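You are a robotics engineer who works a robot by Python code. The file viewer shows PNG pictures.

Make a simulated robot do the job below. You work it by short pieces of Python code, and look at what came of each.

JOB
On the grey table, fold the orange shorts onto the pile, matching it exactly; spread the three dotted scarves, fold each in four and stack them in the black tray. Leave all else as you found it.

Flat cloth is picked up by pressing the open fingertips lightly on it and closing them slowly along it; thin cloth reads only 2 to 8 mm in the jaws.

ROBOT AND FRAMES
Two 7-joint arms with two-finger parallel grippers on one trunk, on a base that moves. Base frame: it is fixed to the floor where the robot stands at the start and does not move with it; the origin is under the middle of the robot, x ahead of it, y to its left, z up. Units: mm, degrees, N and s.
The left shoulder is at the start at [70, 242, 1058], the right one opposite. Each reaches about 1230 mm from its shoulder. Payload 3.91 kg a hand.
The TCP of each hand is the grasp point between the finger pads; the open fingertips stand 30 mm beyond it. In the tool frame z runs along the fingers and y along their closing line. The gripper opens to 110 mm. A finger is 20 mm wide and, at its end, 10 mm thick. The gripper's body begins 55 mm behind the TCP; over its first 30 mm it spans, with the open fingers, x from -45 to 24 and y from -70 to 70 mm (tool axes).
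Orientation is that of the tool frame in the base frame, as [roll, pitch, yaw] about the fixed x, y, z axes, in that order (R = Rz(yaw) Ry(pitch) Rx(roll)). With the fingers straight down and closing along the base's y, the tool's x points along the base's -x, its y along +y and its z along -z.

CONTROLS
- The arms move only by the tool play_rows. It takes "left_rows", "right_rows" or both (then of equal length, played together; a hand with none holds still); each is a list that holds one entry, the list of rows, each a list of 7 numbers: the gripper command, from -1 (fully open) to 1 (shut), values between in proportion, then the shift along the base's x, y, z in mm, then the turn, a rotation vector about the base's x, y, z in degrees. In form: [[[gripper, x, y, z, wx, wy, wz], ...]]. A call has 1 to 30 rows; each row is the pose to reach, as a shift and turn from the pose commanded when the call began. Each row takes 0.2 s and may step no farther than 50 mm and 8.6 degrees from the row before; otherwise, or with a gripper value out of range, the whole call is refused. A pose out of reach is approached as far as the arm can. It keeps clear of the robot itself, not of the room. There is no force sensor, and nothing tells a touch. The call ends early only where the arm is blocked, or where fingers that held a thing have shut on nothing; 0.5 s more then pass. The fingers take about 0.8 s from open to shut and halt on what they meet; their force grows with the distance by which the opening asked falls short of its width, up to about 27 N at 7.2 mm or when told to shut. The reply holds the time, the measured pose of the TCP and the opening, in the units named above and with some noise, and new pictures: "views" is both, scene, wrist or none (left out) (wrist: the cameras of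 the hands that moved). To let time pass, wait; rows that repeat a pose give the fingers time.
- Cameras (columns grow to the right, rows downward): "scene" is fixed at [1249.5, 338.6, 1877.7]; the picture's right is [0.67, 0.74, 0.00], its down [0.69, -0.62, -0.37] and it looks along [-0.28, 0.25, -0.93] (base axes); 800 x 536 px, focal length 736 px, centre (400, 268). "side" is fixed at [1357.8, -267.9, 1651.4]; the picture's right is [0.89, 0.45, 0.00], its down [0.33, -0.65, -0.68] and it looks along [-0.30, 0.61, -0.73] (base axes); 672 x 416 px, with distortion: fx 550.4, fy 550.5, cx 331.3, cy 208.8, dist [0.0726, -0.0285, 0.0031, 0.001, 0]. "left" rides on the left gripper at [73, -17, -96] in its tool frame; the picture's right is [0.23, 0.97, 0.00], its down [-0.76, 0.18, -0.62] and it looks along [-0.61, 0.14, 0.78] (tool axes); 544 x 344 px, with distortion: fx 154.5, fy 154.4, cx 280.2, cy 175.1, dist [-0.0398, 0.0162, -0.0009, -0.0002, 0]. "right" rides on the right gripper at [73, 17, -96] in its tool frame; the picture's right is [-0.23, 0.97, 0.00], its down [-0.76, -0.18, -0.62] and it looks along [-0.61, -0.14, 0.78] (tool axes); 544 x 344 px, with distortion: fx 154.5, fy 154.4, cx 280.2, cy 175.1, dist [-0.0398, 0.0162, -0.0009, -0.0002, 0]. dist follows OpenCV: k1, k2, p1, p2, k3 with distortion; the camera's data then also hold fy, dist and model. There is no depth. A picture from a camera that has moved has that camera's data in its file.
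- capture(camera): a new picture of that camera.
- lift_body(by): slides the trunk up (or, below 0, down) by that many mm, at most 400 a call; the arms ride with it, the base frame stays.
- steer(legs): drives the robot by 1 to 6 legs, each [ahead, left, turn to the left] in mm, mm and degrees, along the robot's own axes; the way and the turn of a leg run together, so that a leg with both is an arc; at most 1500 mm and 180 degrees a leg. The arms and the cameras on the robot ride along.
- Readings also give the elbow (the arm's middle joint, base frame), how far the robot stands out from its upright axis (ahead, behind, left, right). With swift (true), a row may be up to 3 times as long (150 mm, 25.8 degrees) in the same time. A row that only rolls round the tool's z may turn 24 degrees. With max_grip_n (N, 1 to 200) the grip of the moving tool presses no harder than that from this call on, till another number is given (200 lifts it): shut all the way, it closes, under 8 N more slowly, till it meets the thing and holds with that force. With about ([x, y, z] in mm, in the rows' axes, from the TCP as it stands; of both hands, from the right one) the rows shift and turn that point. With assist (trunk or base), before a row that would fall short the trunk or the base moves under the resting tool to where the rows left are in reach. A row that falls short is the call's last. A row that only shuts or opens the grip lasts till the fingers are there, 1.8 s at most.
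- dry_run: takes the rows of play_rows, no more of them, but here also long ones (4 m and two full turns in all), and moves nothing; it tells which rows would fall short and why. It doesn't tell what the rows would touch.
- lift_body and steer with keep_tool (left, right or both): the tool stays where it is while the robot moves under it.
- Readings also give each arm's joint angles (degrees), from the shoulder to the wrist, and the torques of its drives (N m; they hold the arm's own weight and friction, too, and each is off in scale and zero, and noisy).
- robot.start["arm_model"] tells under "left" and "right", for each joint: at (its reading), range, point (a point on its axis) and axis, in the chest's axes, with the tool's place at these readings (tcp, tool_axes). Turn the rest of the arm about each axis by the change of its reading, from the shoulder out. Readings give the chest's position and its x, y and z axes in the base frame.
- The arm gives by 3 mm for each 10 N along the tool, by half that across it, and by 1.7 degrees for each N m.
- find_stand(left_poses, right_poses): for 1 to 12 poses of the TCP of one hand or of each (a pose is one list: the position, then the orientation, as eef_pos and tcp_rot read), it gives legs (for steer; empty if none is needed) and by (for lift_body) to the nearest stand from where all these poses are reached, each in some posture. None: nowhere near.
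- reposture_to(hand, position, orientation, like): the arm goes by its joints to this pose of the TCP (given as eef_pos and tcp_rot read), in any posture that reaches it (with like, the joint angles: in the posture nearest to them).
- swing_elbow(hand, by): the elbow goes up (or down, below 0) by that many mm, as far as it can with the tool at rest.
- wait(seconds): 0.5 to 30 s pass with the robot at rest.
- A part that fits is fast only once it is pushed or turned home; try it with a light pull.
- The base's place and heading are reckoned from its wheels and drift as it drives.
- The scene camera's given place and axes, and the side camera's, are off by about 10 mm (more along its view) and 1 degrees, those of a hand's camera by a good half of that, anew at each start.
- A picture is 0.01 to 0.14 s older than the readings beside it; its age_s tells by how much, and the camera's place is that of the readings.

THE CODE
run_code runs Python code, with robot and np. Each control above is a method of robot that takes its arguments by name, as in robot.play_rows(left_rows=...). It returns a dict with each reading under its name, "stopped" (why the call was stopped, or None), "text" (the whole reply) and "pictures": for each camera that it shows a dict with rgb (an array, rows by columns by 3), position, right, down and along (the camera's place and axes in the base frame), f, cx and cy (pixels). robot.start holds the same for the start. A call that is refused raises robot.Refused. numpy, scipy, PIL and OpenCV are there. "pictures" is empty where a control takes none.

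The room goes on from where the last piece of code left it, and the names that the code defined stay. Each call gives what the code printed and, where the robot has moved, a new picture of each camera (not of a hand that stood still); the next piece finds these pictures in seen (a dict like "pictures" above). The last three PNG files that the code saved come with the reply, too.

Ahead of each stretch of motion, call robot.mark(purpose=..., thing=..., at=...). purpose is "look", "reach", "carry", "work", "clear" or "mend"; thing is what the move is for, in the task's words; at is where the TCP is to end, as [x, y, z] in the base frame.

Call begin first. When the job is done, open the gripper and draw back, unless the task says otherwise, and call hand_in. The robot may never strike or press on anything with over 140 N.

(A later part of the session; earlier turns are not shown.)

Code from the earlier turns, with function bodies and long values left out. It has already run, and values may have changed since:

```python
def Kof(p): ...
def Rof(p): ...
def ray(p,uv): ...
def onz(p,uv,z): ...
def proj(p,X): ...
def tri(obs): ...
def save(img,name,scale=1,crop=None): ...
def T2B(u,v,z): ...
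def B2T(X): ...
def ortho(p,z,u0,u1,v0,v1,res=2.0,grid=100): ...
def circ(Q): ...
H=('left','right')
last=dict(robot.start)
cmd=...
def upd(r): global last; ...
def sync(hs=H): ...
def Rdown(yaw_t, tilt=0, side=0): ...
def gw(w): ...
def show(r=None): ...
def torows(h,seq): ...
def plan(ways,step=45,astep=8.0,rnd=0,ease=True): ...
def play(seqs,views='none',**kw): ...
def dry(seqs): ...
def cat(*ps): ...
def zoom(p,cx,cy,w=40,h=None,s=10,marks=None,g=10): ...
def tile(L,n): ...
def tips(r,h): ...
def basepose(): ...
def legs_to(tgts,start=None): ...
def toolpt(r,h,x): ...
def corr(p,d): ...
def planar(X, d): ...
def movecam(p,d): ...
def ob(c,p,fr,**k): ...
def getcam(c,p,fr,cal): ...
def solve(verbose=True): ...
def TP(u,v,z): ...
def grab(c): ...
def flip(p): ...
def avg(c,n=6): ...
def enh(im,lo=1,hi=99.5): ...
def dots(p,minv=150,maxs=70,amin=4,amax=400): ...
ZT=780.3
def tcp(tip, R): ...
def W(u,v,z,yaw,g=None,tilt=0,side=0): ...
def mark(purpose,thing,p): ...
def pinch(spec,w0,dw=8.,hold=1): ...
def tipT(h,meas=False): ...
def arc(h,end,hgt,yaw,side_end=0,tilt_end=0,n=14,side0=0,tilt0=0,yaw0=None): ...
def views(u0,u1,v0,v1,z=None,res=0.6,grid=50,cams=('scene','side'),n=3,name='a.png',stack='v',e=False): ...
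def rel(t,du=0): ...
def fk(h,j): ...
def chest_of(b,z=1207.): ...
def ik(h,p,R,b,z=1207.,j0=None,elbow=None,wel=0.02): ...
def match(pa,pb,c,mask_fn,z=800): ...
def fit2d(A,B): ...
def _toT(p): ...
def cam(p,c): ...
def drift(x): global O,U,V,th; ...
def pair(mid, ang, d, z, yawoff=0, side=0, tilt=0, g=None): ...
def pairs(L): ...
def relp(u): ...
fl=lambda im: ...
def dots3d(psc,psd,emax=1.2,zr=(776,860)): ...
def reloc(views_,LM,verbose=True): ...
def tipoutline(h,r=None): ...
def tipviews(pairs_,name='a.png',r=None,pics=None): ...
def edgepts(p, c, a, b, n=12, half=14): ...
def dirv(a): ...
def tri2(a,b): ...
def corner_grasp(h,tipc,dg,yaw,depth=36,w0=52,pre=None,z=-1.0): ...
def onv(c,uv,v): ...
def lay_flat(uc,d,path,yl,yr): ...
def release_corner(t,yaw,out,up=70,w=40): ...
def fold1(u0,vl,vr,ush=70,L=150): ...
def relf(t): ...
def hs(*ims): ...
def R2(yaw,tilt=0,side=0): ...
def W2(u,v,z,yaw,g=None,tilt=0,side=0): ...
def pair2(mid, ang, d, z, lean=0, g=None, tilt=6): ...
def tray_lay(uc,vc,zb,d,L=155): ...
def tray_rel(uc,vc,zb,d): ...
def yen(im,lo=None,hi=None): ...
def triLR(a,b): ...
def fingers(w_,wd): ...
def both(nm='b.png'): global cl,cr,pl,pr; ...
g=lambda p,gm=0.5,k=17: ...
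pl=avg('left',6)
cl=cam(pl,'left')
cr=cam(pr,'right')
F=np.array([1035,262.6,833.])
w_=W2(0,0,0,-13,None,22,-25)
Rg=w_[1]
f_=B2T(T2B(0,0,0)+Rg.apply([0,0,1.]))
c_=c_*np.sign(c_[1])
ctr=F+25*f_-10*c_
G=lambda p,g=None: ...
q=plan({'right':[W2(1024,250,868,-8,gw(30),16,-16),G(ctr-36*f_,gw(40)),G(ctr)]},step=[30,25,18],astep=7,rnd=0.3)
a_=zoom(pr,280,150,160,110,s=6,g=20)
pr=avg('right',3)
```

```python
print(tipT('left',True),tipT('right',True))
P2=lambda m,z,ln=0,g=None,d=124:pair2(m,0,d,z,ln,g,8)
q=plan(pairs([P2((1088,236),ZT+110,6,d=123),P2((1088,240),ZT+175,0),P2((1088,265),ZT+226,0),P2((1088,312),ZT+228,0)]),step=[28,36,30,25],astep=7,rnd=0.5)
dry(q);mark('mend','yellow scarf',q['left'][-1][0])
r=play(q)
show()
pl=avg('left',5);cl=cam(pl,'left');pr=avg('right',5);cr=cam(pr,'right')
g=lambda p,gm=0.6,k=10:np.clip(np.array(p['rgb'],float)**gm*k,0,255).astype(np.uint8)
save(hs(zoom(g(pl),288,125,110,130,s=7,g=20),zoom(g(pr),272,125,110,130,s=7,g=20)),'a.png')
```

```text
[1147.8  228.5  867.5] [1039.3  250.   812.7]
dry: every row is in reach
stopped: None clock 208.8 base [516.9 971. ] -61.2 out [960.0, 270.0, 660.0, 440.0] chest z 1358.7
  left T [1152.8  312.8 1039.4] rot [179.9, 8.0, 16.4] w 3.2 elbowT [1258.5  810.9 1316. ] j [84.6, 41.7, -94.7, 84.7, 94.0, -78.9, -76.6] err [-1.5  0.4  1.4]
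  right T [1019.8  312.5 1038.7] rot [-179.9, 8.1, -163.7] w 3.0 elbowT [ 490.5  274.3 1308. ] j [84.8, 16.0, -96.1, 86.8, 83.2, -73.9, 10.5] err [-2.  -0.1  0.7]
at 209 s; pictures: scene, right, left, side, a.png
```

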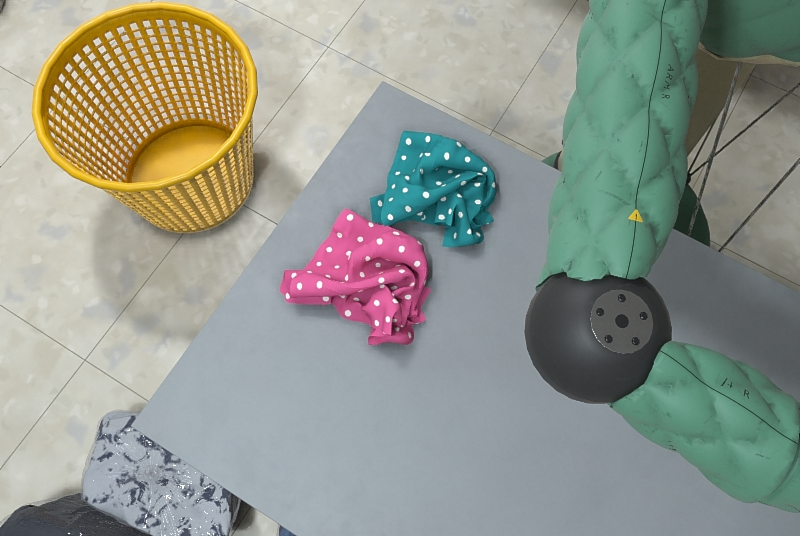

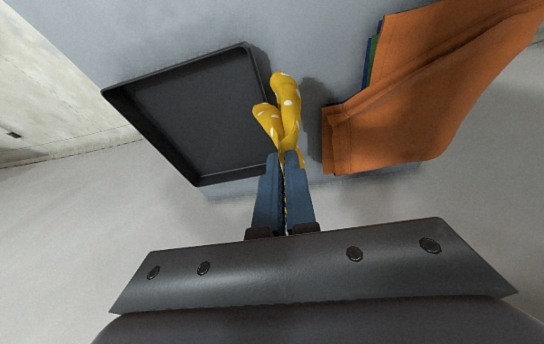

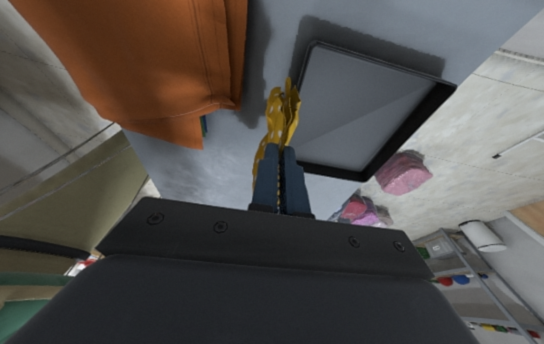

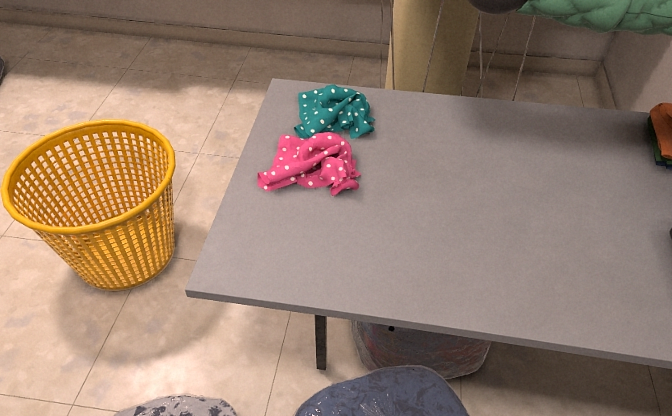

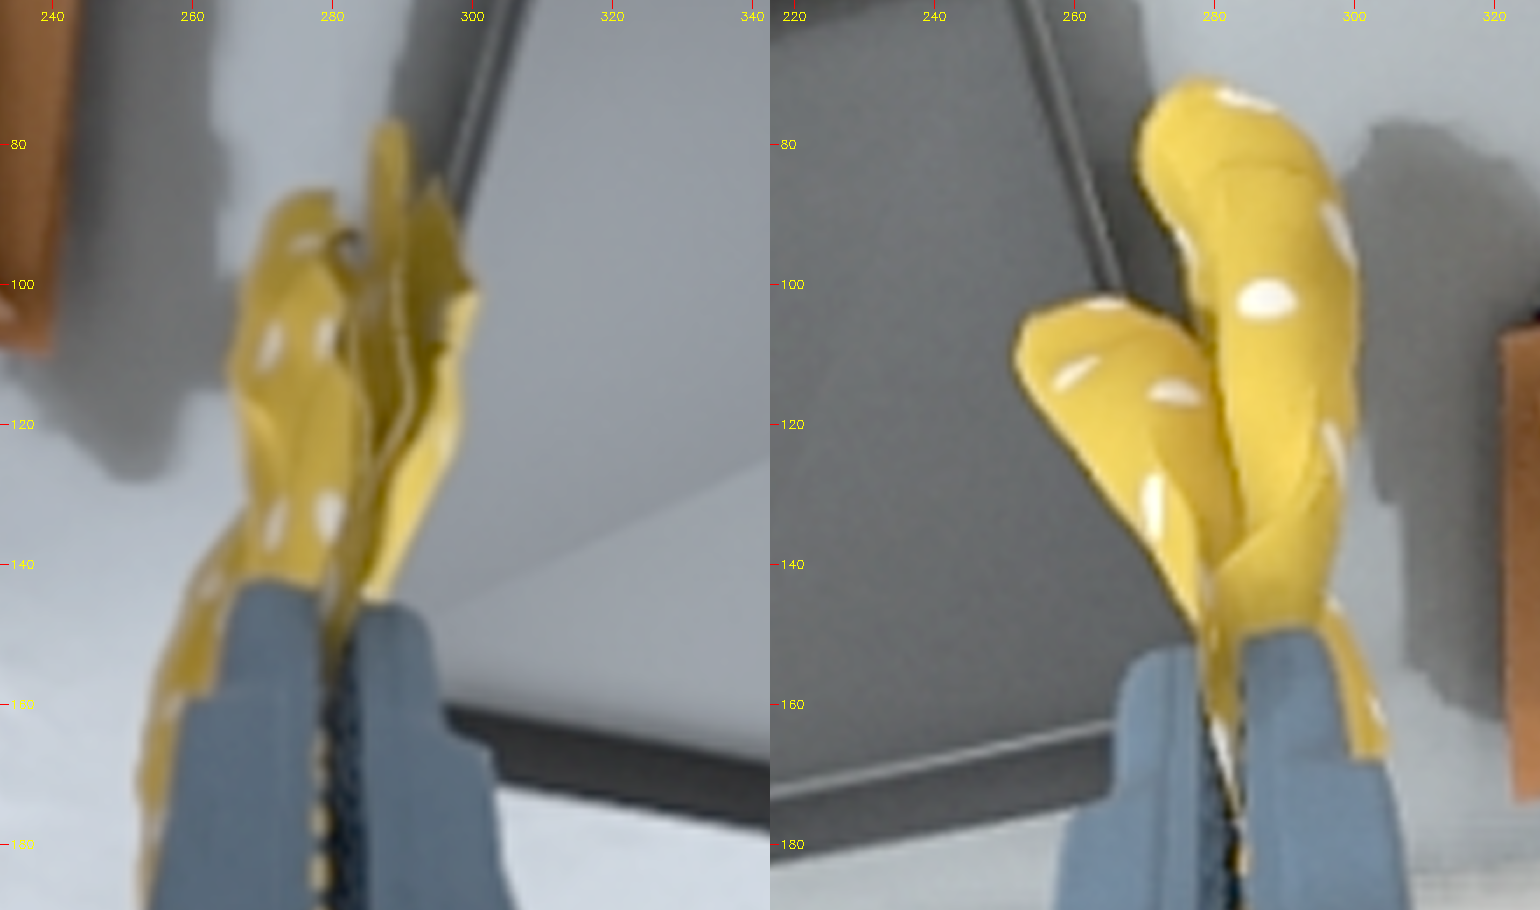

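```python
pl=avg('left',14);cl=cam(pl,'left')
def st(p,lo,hi):
    im=np.array(p['rgb'],float);return np.clip((im-lo)/(hi-lo),0,1).__pow__(0.8).__mul__(255).astype(np.uint8)
z1=zoom(st(pl,0,170),284,105,56,76,s=14,g=10)
r_=np.array(pl['rgb'],float);yl=np.clip((r_[...,0]-50)/90,0,1)*255
z2=zoom(np.repeat(yl[...,None],3,2),284,105,56,76,s=14,g=10)
save(hs(z1,z2),'a.png')
for px in[(288,76.5),(295,85),(279,87),(282,93),(300.5,101)]:
    print(px,[B2T(onz(cl,px,z)).round()[:2].tolist() for z in(845,865,885,905)])
path=[((1088,312),200,0),((1088,280),170,0),((1088,230),128,-4),((1088,170),80,-8),((1088,120),42,-8),((1088,92),24,-6)]
q=plan(pairs([P2(m,ZT+h,ln) for m,h,ln in path]),step=26,rnd=0.5);dry(q)
b=basepose()
for ln in(0,-6,-12):
  for h,w_ in zip(('left','right'),P2((1088,88),ZT+22,ln)):
    j,e,el=ik(h,w_[0],w_[1],b,z=last['chest position'][2]);print(ln,h,j.round(),round(e,1))
```

```text
(288, 76.5) [[1174.0, 308.0], [1178.0, 310.0], [1183.0, 311.0], [1188.0, 313.0]]
(295, 85) [[1165.0, 294.0], [1170.0, 296.0], [1175.0, 299.0], [1181.0, 302.0]]
(279, 87) [[1156.0, 319.0], [1161.0, 320.0], [1167.0, 320.0], [1173.0, 321.0]]
(282, 93) [[1148.0, 312.0], [1154.0, 313.0], [1161.0, 314.0], [1167.0, 316.0]]
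(300.5, 101) [[1142.0, 277.0], [1149.0, 281.0], [1156.0, 285.0], [1163.0, 288.0]]
dry: left hand would fall short: row 11, 12, 13, 14 (row 11: the arm is stretched; short by 5.0 mm and 0.0 degrees; the last pose is in reach with the trunk moved by -250.0 mm; with assist the robot looks for a place from which the rows are in reach)
0 left [  72.   -1.  -95.    8.  100.  -71. -112.] 33.3
0 right [ 71.   1. -93.  31.  88. -65. -32.] 0.0
-6 left [  72.   -1.  -96.    8.   98.  -75. -110.] 50.2
-6 right [ 70.  -4. -89.  18.  92. -70. -41.] 0.0
-12 left [  72.   -1.  -97.    8.   97.  -79. -108.] 67.6
-12 right [ 70.  -8. -88.   8.  97. -73. -48.] 11.3
at 209 s; pictures: scene, side, a.png
```

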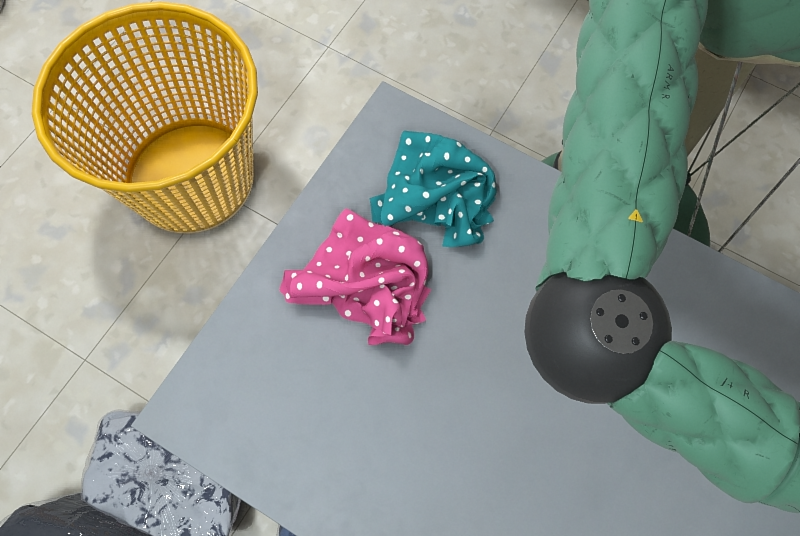

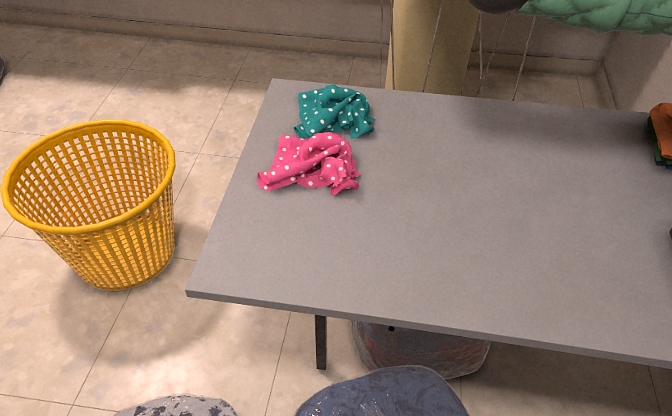

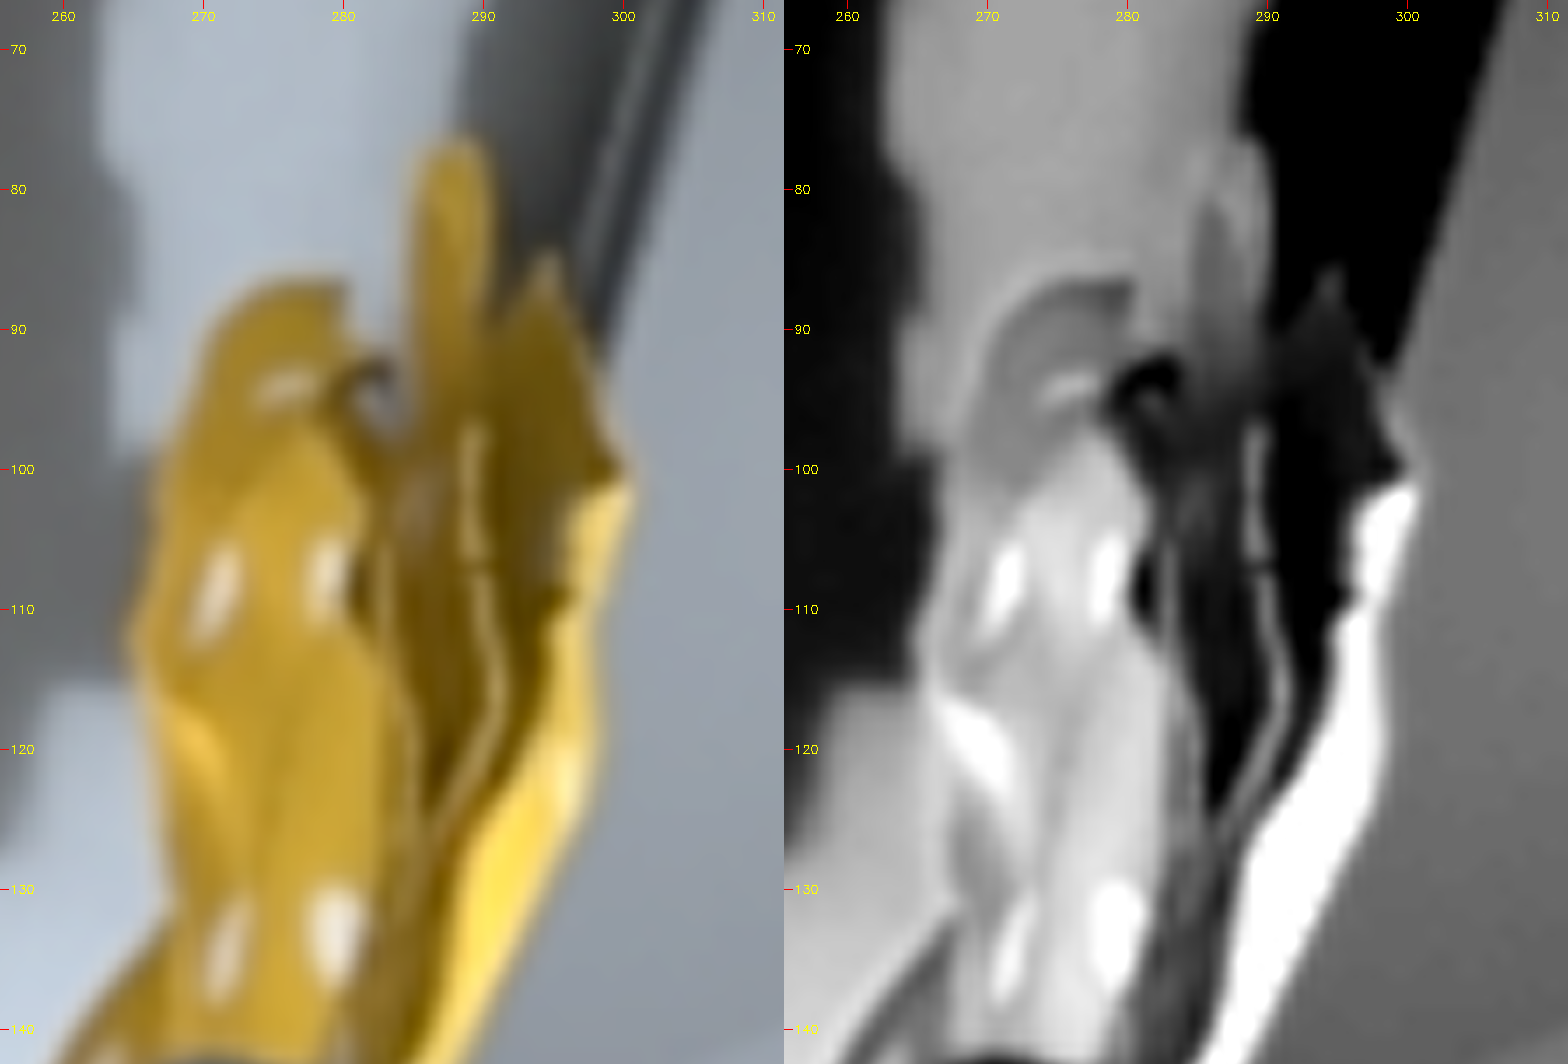

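```python
def P3(m,h,ln=0,g=None,d=124,tl=8,tr=8):
    return W2(m[0]+d/2,m[1],ZT+h,-180,g,tl,ln),W2(m[0]-d/2,m[1],ZT+h,0,g,tr,-ln)
path=[P3((1080,334),208),P3((1078,318),173),P3((1078,250),150,-5),P3((1078,190),108,-6,tl=6,tr=10),P3((1078,140),58,-2,tl=4,tr=12),P3((1078,112),25,3,tl=4,tr=12),P3((1078,104),16,5,tl=4,tr=12)]
q=plan(pairs(path),step=[25,25,28,28,28,22,14],rnd=0.5)
b=basepose()
for w2 in (path[0],path[-2],path[-1]):
  for h,w_ in zip(('left','right'),w2):
    j,e,el=ik(h,w_[0],w_[1],b,z=last['chest position'][2]);print(h,j.round(),round(e,1),el.round())
if dry(q):
    mark('mend','yellow scarf',q['left'][-1][0])
    r=play(q);show();print(tipT('left',True),tipT('right',True))
    pl=avg('left',5);cl=cam(pl,'left');pr=avg('right',5);cr=cam(pr,'right')
    save(np.vstack([zoom(pl,240,140,240,120,s=5.4,g=20),zoom(pr,320,140,240,120,s=5.4,g=20)]),'a.png')
```

```text
left [ 83.  42. -95.  85.  93. -77. -77.] 0.0 [1259.  818. 1302.]
right [ 83.  15. -97.  86.  82. -73.  11.] 0.0 [ 497.  279. 1291.]
left [  72.    3.  -94.   17.   94.  -69. -106.] 0.0 [1002.  572. 1187.]
right [ 72.   9. -96.  47.  84. -59. -21.] 0.0 [ 541.  322. 1185.]
left [  71.   -1.  -94.    8.   96.  -67. -111.] 0.4 [ 967.  557. 1180.]
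right [ 71.   8. -97.  46.  82. -57. -21.] 0.0 [ 546.  325. 1182.]
dry: every row is in reach
stopped: None clock 212.7 base [516.9 971. ] -61.3 out [1120.0, 270.0, 370.0, 400.0] chest z 1357.7
  left T [1139.3  106.4  828.9] rot [175.4, 4.0, 15.8] w 3.6 elbowT [1049.9  597.  1191. ] j [72.1, 8.9, -93.4, 29.3, 91.1, -67.0, -99.3] err [-2.6 -1.   2.8]
  right T [1007.2  106.7  825.9] rot [-174.9, 11.9, -162.5] w 3.0 elbowT [ 525.2  311.  1193. ] j [72.6, 10.9, -98.1, 52.1, 81.2, -57.3, -17.5] err [-2.5 -0.6  0.4]
[1137.2  104.   799.1] [1013.4  104.1  796.7]
at 213 s; pictures: scene, right, left, side, a.png
```

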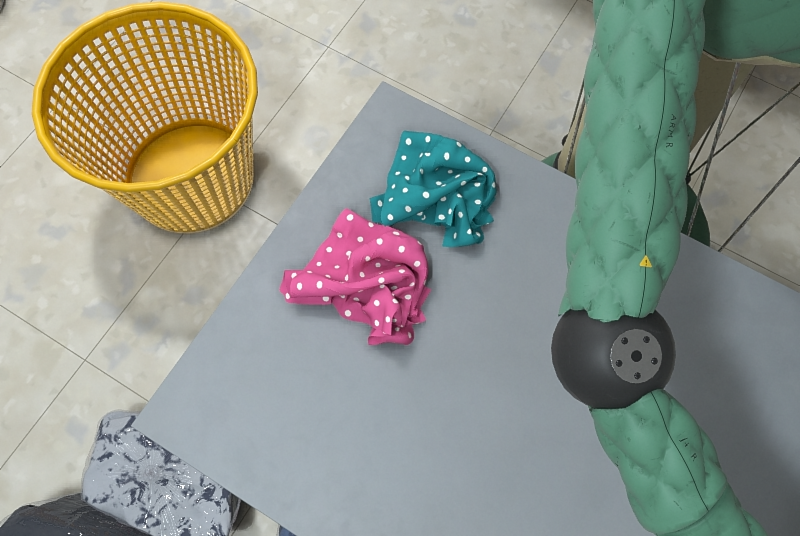

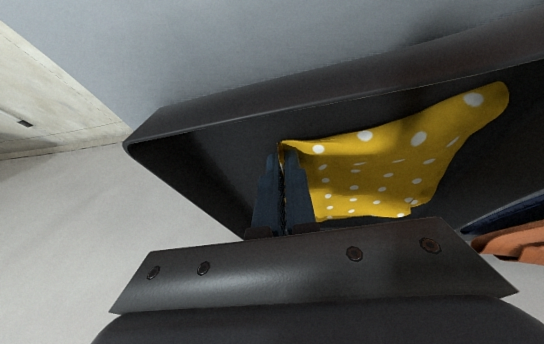

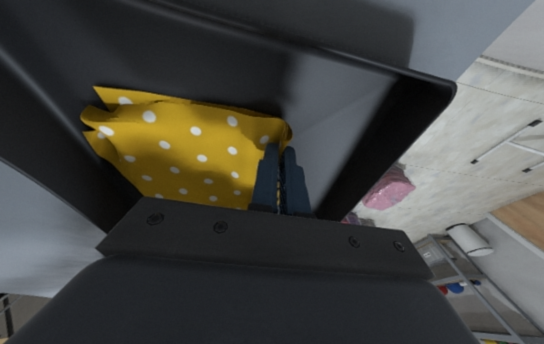

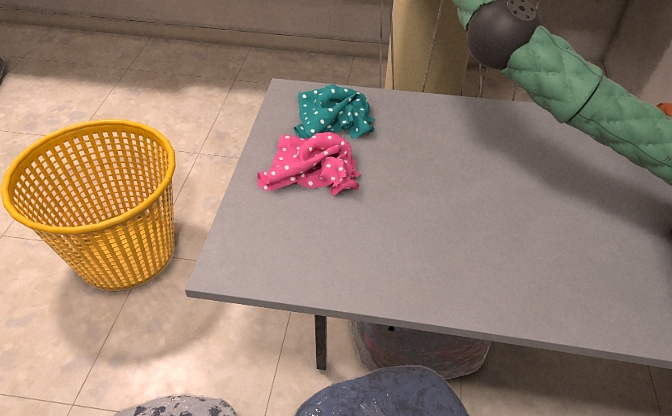

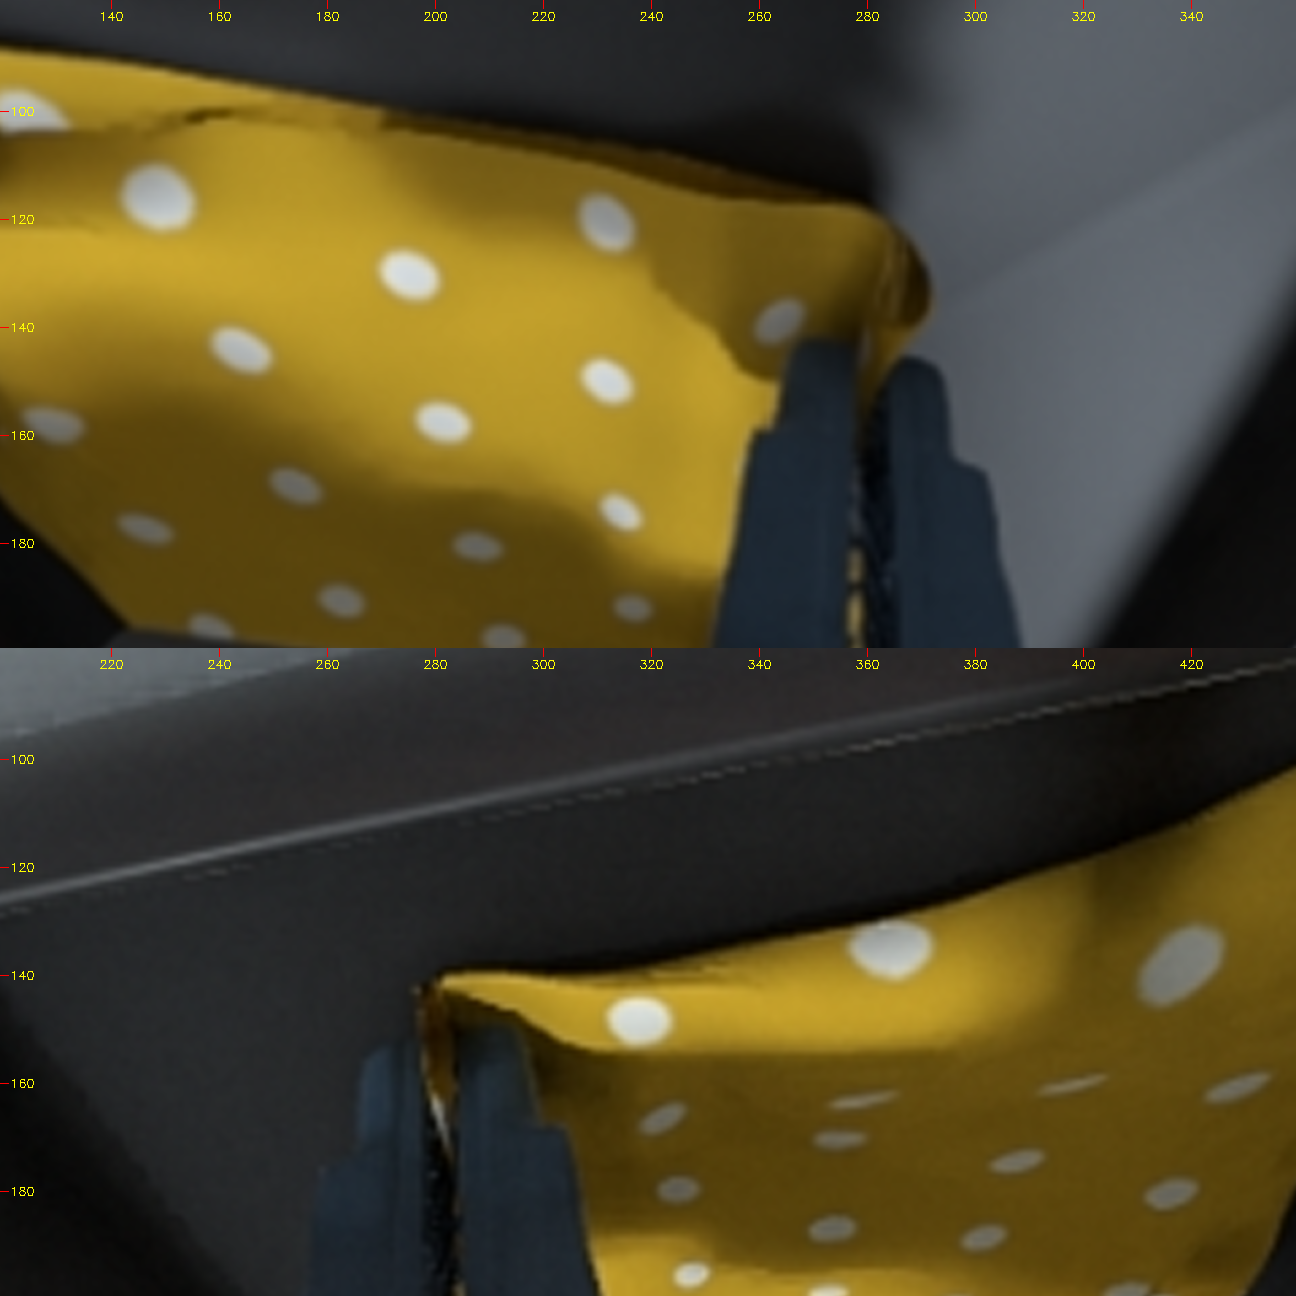

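```python
pl=avg('left',10);cl=cam(pl,'left');pr=avg('right',8);cr=cam(pr,'right')
g=lambda p,gm=0.65,k=7.8:np.clip(np.array(p['rgb'],float)**gm*k,0,255).astype(np.uint8)
save(zoom(g(pl),135,125,130,100,s=10,g=10),'a.png')
save(hs(ortho(cl,ZT+10,960,1230,40,300,0.4,50),ortho(cr,ZT+10,960,1230,40,300,0.4,50)),'c.png')
```

```text
at 213 s; pictures: a.png, c.png
```

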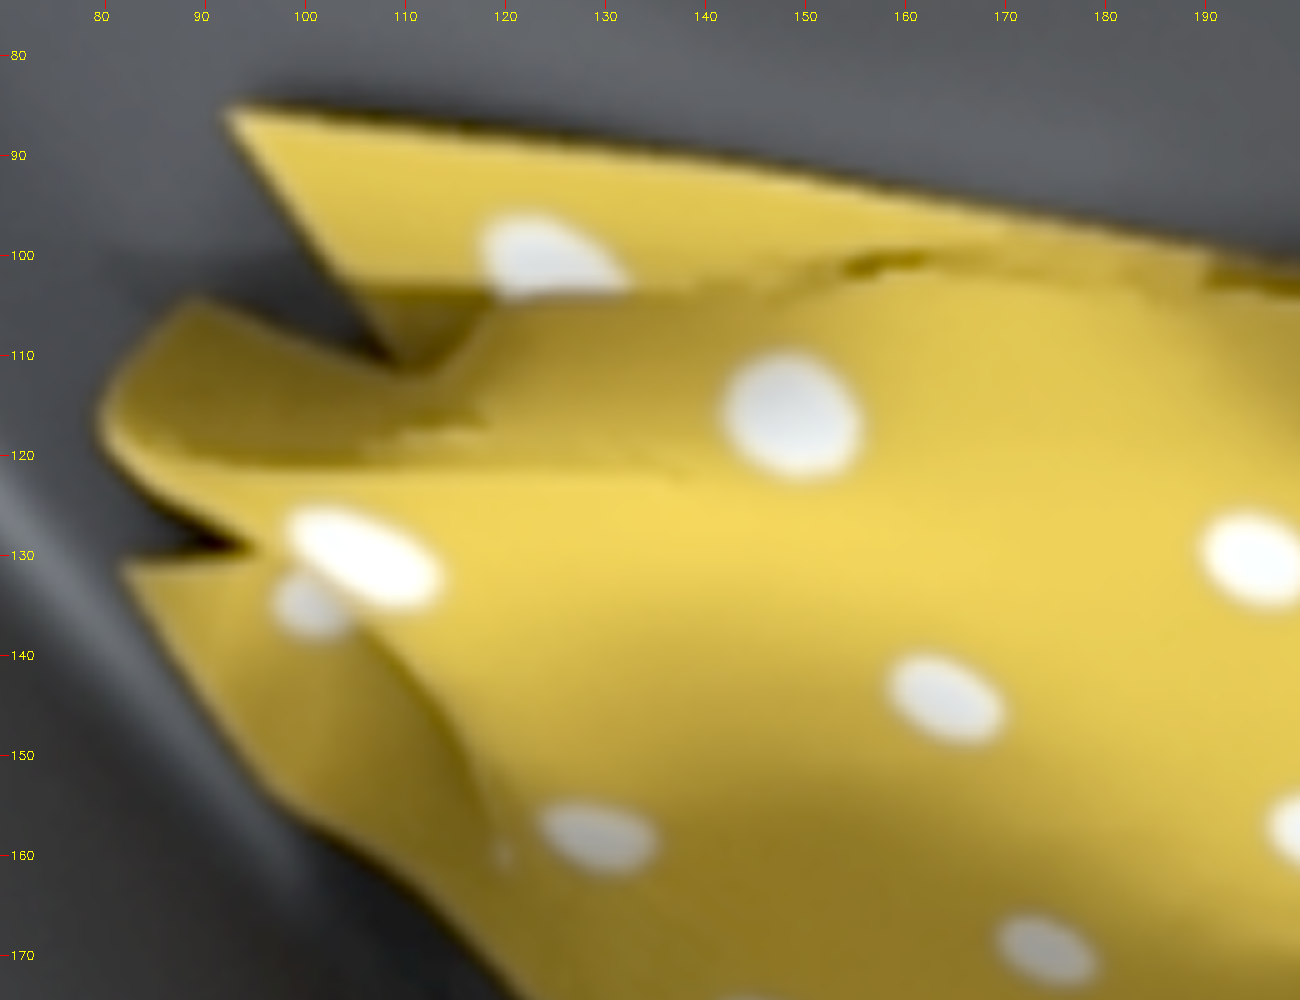

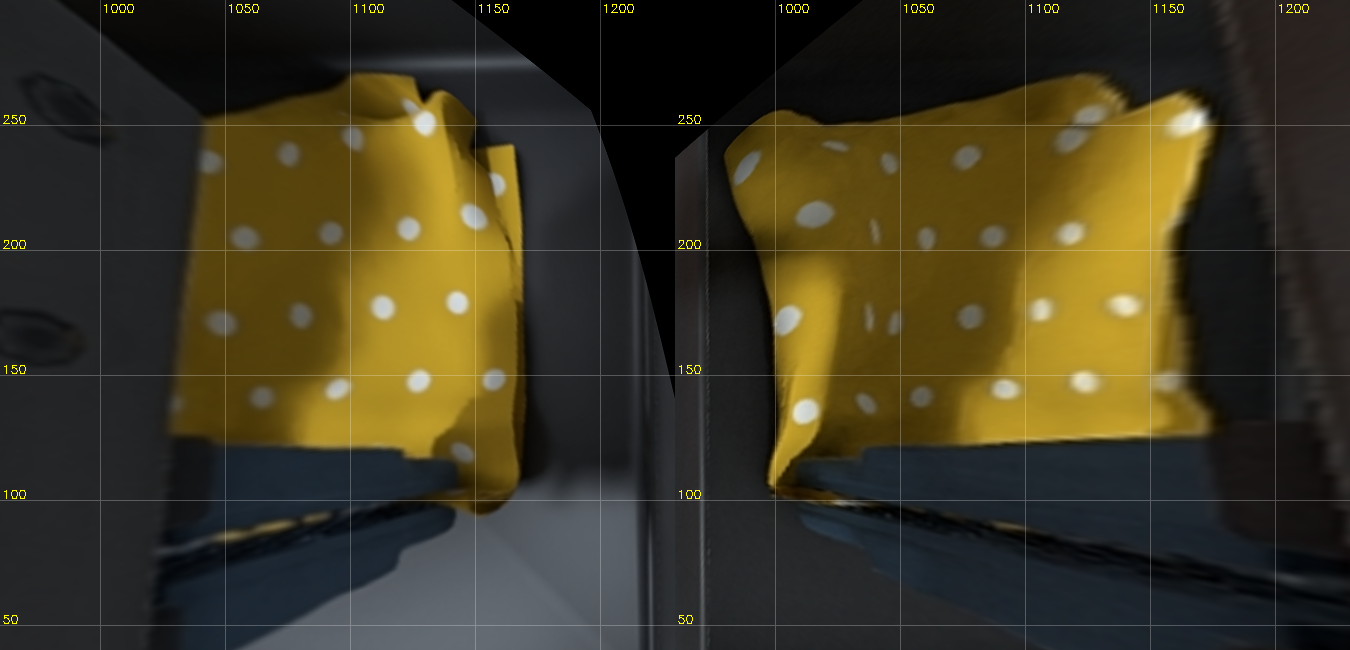

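```python
b=basepose()
for w_ in (W(1145,205,ZT+52,-90,None,30),W(1145,205,ZT+52,-105,None,30),W(1145,215,ZT+52,-90,None,20)):
    j,e,el=ik('left',w_[0],w_[1],b,z=last['chest position'][2],j0=[76,30,-95,70,90,-60,0]);print(j.round(),round(e,1),el.round())
k=dict(tl=4,tr=12)
rel=pairs([P3((1078,96),18,8,gw(20),**k),P3((1078,86),18,11,gw(24),**k),P3((1078,77),19,14,gw(28),**k),P3((1078,75),42,14,gw(34),**k)])
ways={'left':[W2(1146,100,ZT+85,-165,gw(40),5,10),W(1148,165,ZT+85,-125,gw(46),16),W(1145,205,ZT+56,-92,gw(50),27)],
      'right':[W2(1010,100,ZT+85,0,gw(40),12,-10),W(1000,170,ZT+85,-4,gw(46),12),W(995,235,ZT+75,-8,gw(50),14)]}
sv={h:dict(cmd[h]) for h in H}
for h in H: cmd[h].update(p=rel[h][-1][0],R=rel[h][-1][1],g=rel[h][-1][2])
q2=plan(ways,step=36,rnd=0.6)
for h in H: cmd[h].update(sv[h])
q=cat(rel,q2)
if dry(q):
    mark('mend','yellow scarf',q['left'][-1][0])
    r=play(q);show()
    pl=avg('left',8);cl=cam(pl,'left');pr=avg('right',8);cr=cam(pr,'right')
    a=proj(cl,[T2B(1140,245,798)])[0];b_=proj(cr,[T2B(1140,245,798)])[0];print(a,b_)
    save(zoom(g(pl),a[0],a[1]+15,170,130,s=8,g=10),'a.png')
    save(zoom(g(pr),b_[0]-10,b_[1]-10,130,100,s=9,g=10),'b.png')
```

```text
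[ 70.  35. -94.  74.  68. -42.  19.] 0.0 [1216.  779. 1196.]
[ 70.  35. -94.  71.  83. -41.  -8.] 0.0 [1217.  779. 1197.]
[ 73.  33. -98.  71.  76. -50.  15.] 0.0 [1209.  754. 1216.]
dry: every row is in reach
stopped: None clock 216.8 base [516.9 971. ] -61.3 out [1000.0, 270.0, 620.0, 470.0] chest z 1357.5
  left T [1143.8  218.8  864.2] rot [179.9, 27.1, 104.0] w 49.6 elbowT [1224.7  773.9 1226. ] j [74.1, 35.5, -99.1, 76.6, 71.8, -42.8, 17.9] err [-1.7 -0.3  1.2]
  right T [985.7 236.2 884.9] rot [-179.7, 14.0, -171.6] w 49.0 elbowT [ 453.6  279.9 1222. ] j [75.5, 19.2, -98.9, 79.1, 75.3, -60.1, 10.5] err [-2.1 -0.4  0.5]
[285.9  86.4] [313.8 186.6]
at 217 s; pictures: scene, right, left, side, a.png, b.png
```

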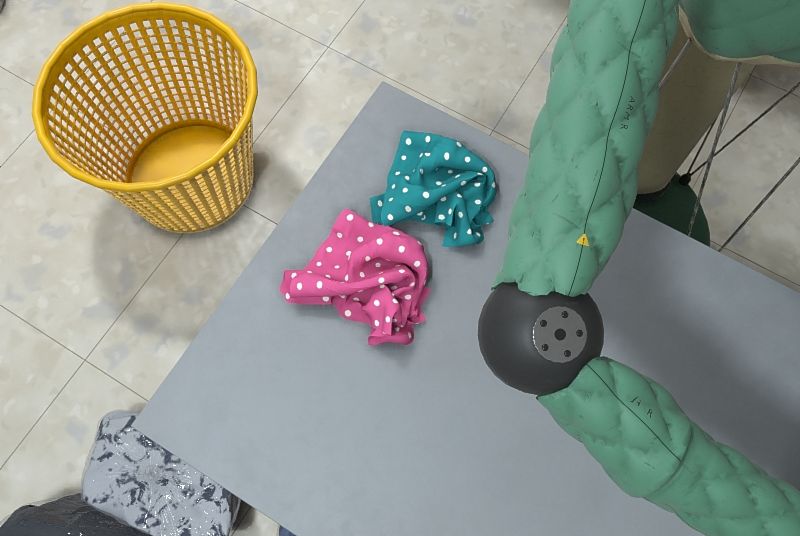

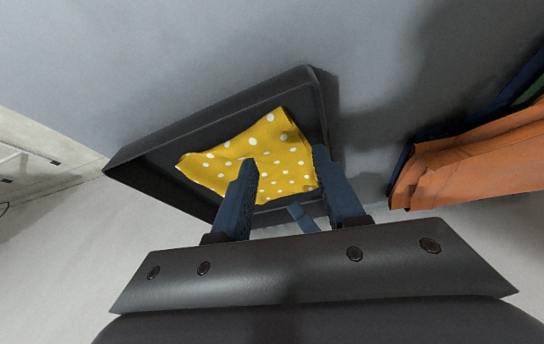

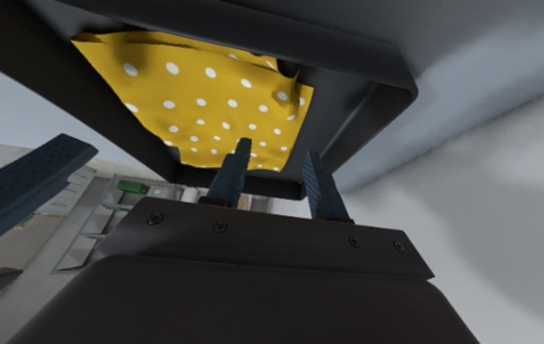

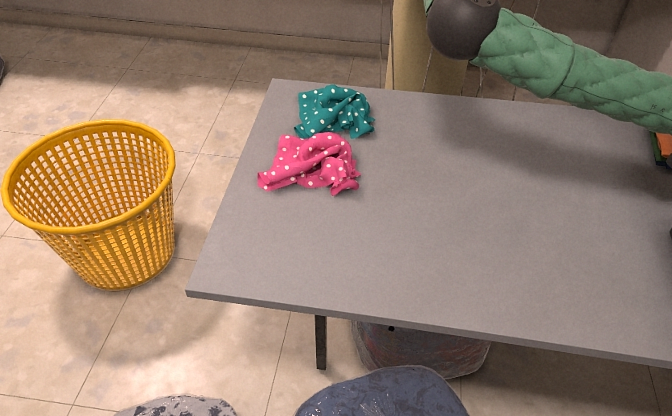

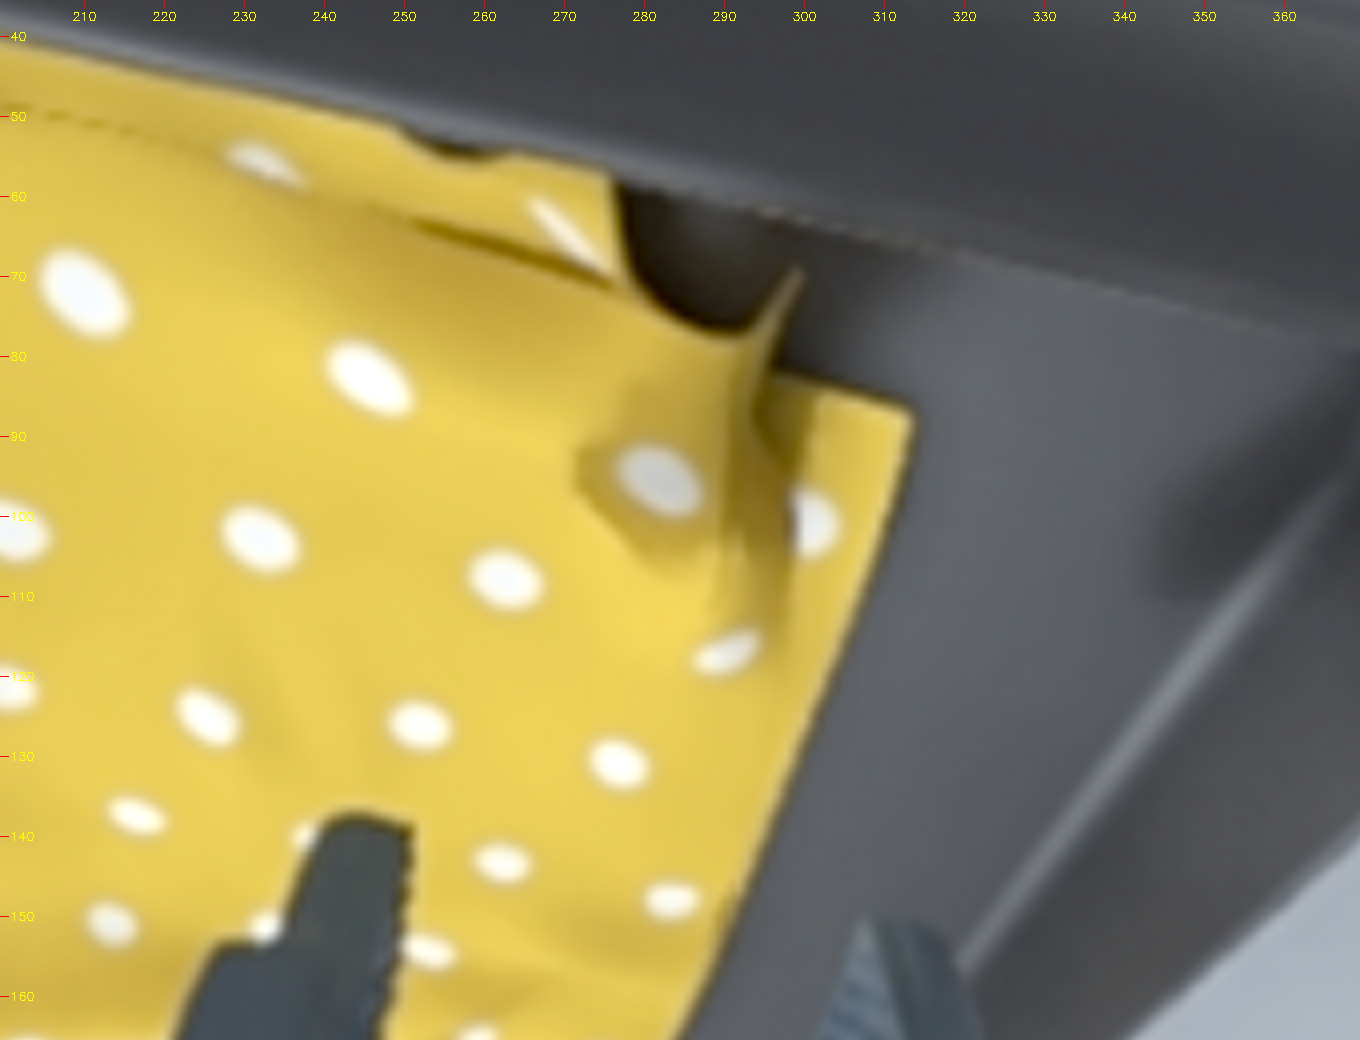

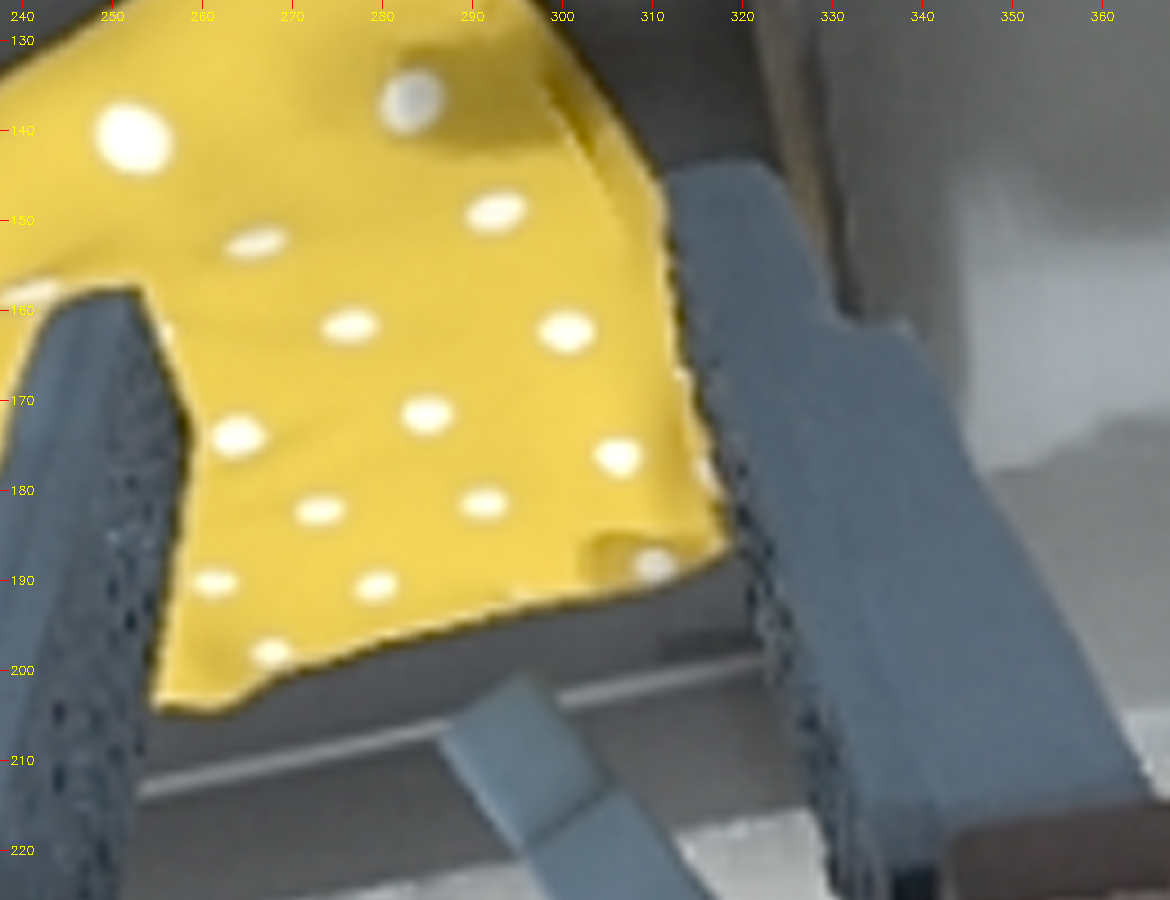

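```python
for k,(a,b) in {'L4 corner dot':((282,95.5),(310.3,188.4)),'L4 dot2':((245.6,82.8),(306.2,176.2)),'L4 dot3':((210,72),(300.5,162.4)),'row2a':((290.5,117),(296,191.7)),'row2b':((262.7,107.8),(291.3,181.6)),'row2c':((232,103),(285,171.7)),'row3a':((277,131),(279.3,190.7)),'L3 dot':((270.5,65),(316.5,178.5)),'L4 edge':((290,77),(318.5,186))}.items(): print(k,*triLR(a,b))
for nm,px in {'L4 tip':(299.3,69),'L2 corner':(313.7,87),'notch':(294,87.5),'N':(276.5,58),'L3 under':(278,71),'L2 dot':(301,101),'crest end':(290,77.5)}.items():
    print(nm,[B2T(onz(cl,px,z)).round()[:2].tolist() for z in (785,790,795,800,805,810)])
print(B2T(cl['position']),B2T(cr['position']))
save(zoom(g(pl),200,105,300,170,s=4.6,g=20),'a.png')
save(hs(ortho(cl,ZT+12,960,1230,40,300,0.4,50),ortho(cr,ZT+12,960,1230,40,300,0.4,50)),'c.png')
```

```text
L4 corner dot [1138.2  238.3  801.2] 0.0
L4 dot2 [1106.4  239.   795.9] 0.0
L4 dot3 [1075.4  238.1  790.5] 0.0
row2a [1151.9  208.3  792.5] 0.1
row2b [1121.7  208.7  787.9] 0.0
row2c [1089.8  207.7  788.2] 0.1
row3a [1141.5  177.5  787.9] 0.2
L3 dot [1125.5  254.3  791.7] 0.8
L4 edge [1141.6  253.3  798.1] 0.1
L4 tip [[1149.0, 253.0], [1148.0, 256.0], [1147.0, 259.0], [1147.0, 262.0], [1146.0, 265.0], [1145.0, 268.0]]
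L2 corner [[1165.0, 241.0], [1164.0, 244.0], [1163.0, 248.0], [1162.0, 251.0], [1160.0, 254.0], [1159.0, 258.0]]
notch [[1148.0, 237.0], [1148.0, 240.0], [1147.0, 243.0], [1146.0, 247.0], [1146.0, 250.0], [1145.0, 254.0]]
N [[1129.0, 258.0], [1129.0, 260.0], [1129.0, 263.0], [1129.0, 266.0], [1129.0, 268.0], [1130.0, 271.0]]
L3 under [[1132.0, 248.0], [1132.0, 251.0], [1132.0, 254.0], [1132.0, 257.0], [1132.0, 260.0], [1132.0, 263.0]]
L2 dot [[1159.0, 224.0], [1158.0, 228.0], [1157.0, 232.0], [1156.0, 236.0], [1155.0, 240.0], [1154.0, 244.0]]
crest end [[1143.0, 245.0], [1142.0, 248.0], [1142.0, 251.0], [1141.0, 254.0], [1141.0, 257.0], [1141.0, 261.0]]
[1132.3  328.5  916.9] [897.6 264.3 950.9]
at 217 s; pictures: a.png, c.png
```

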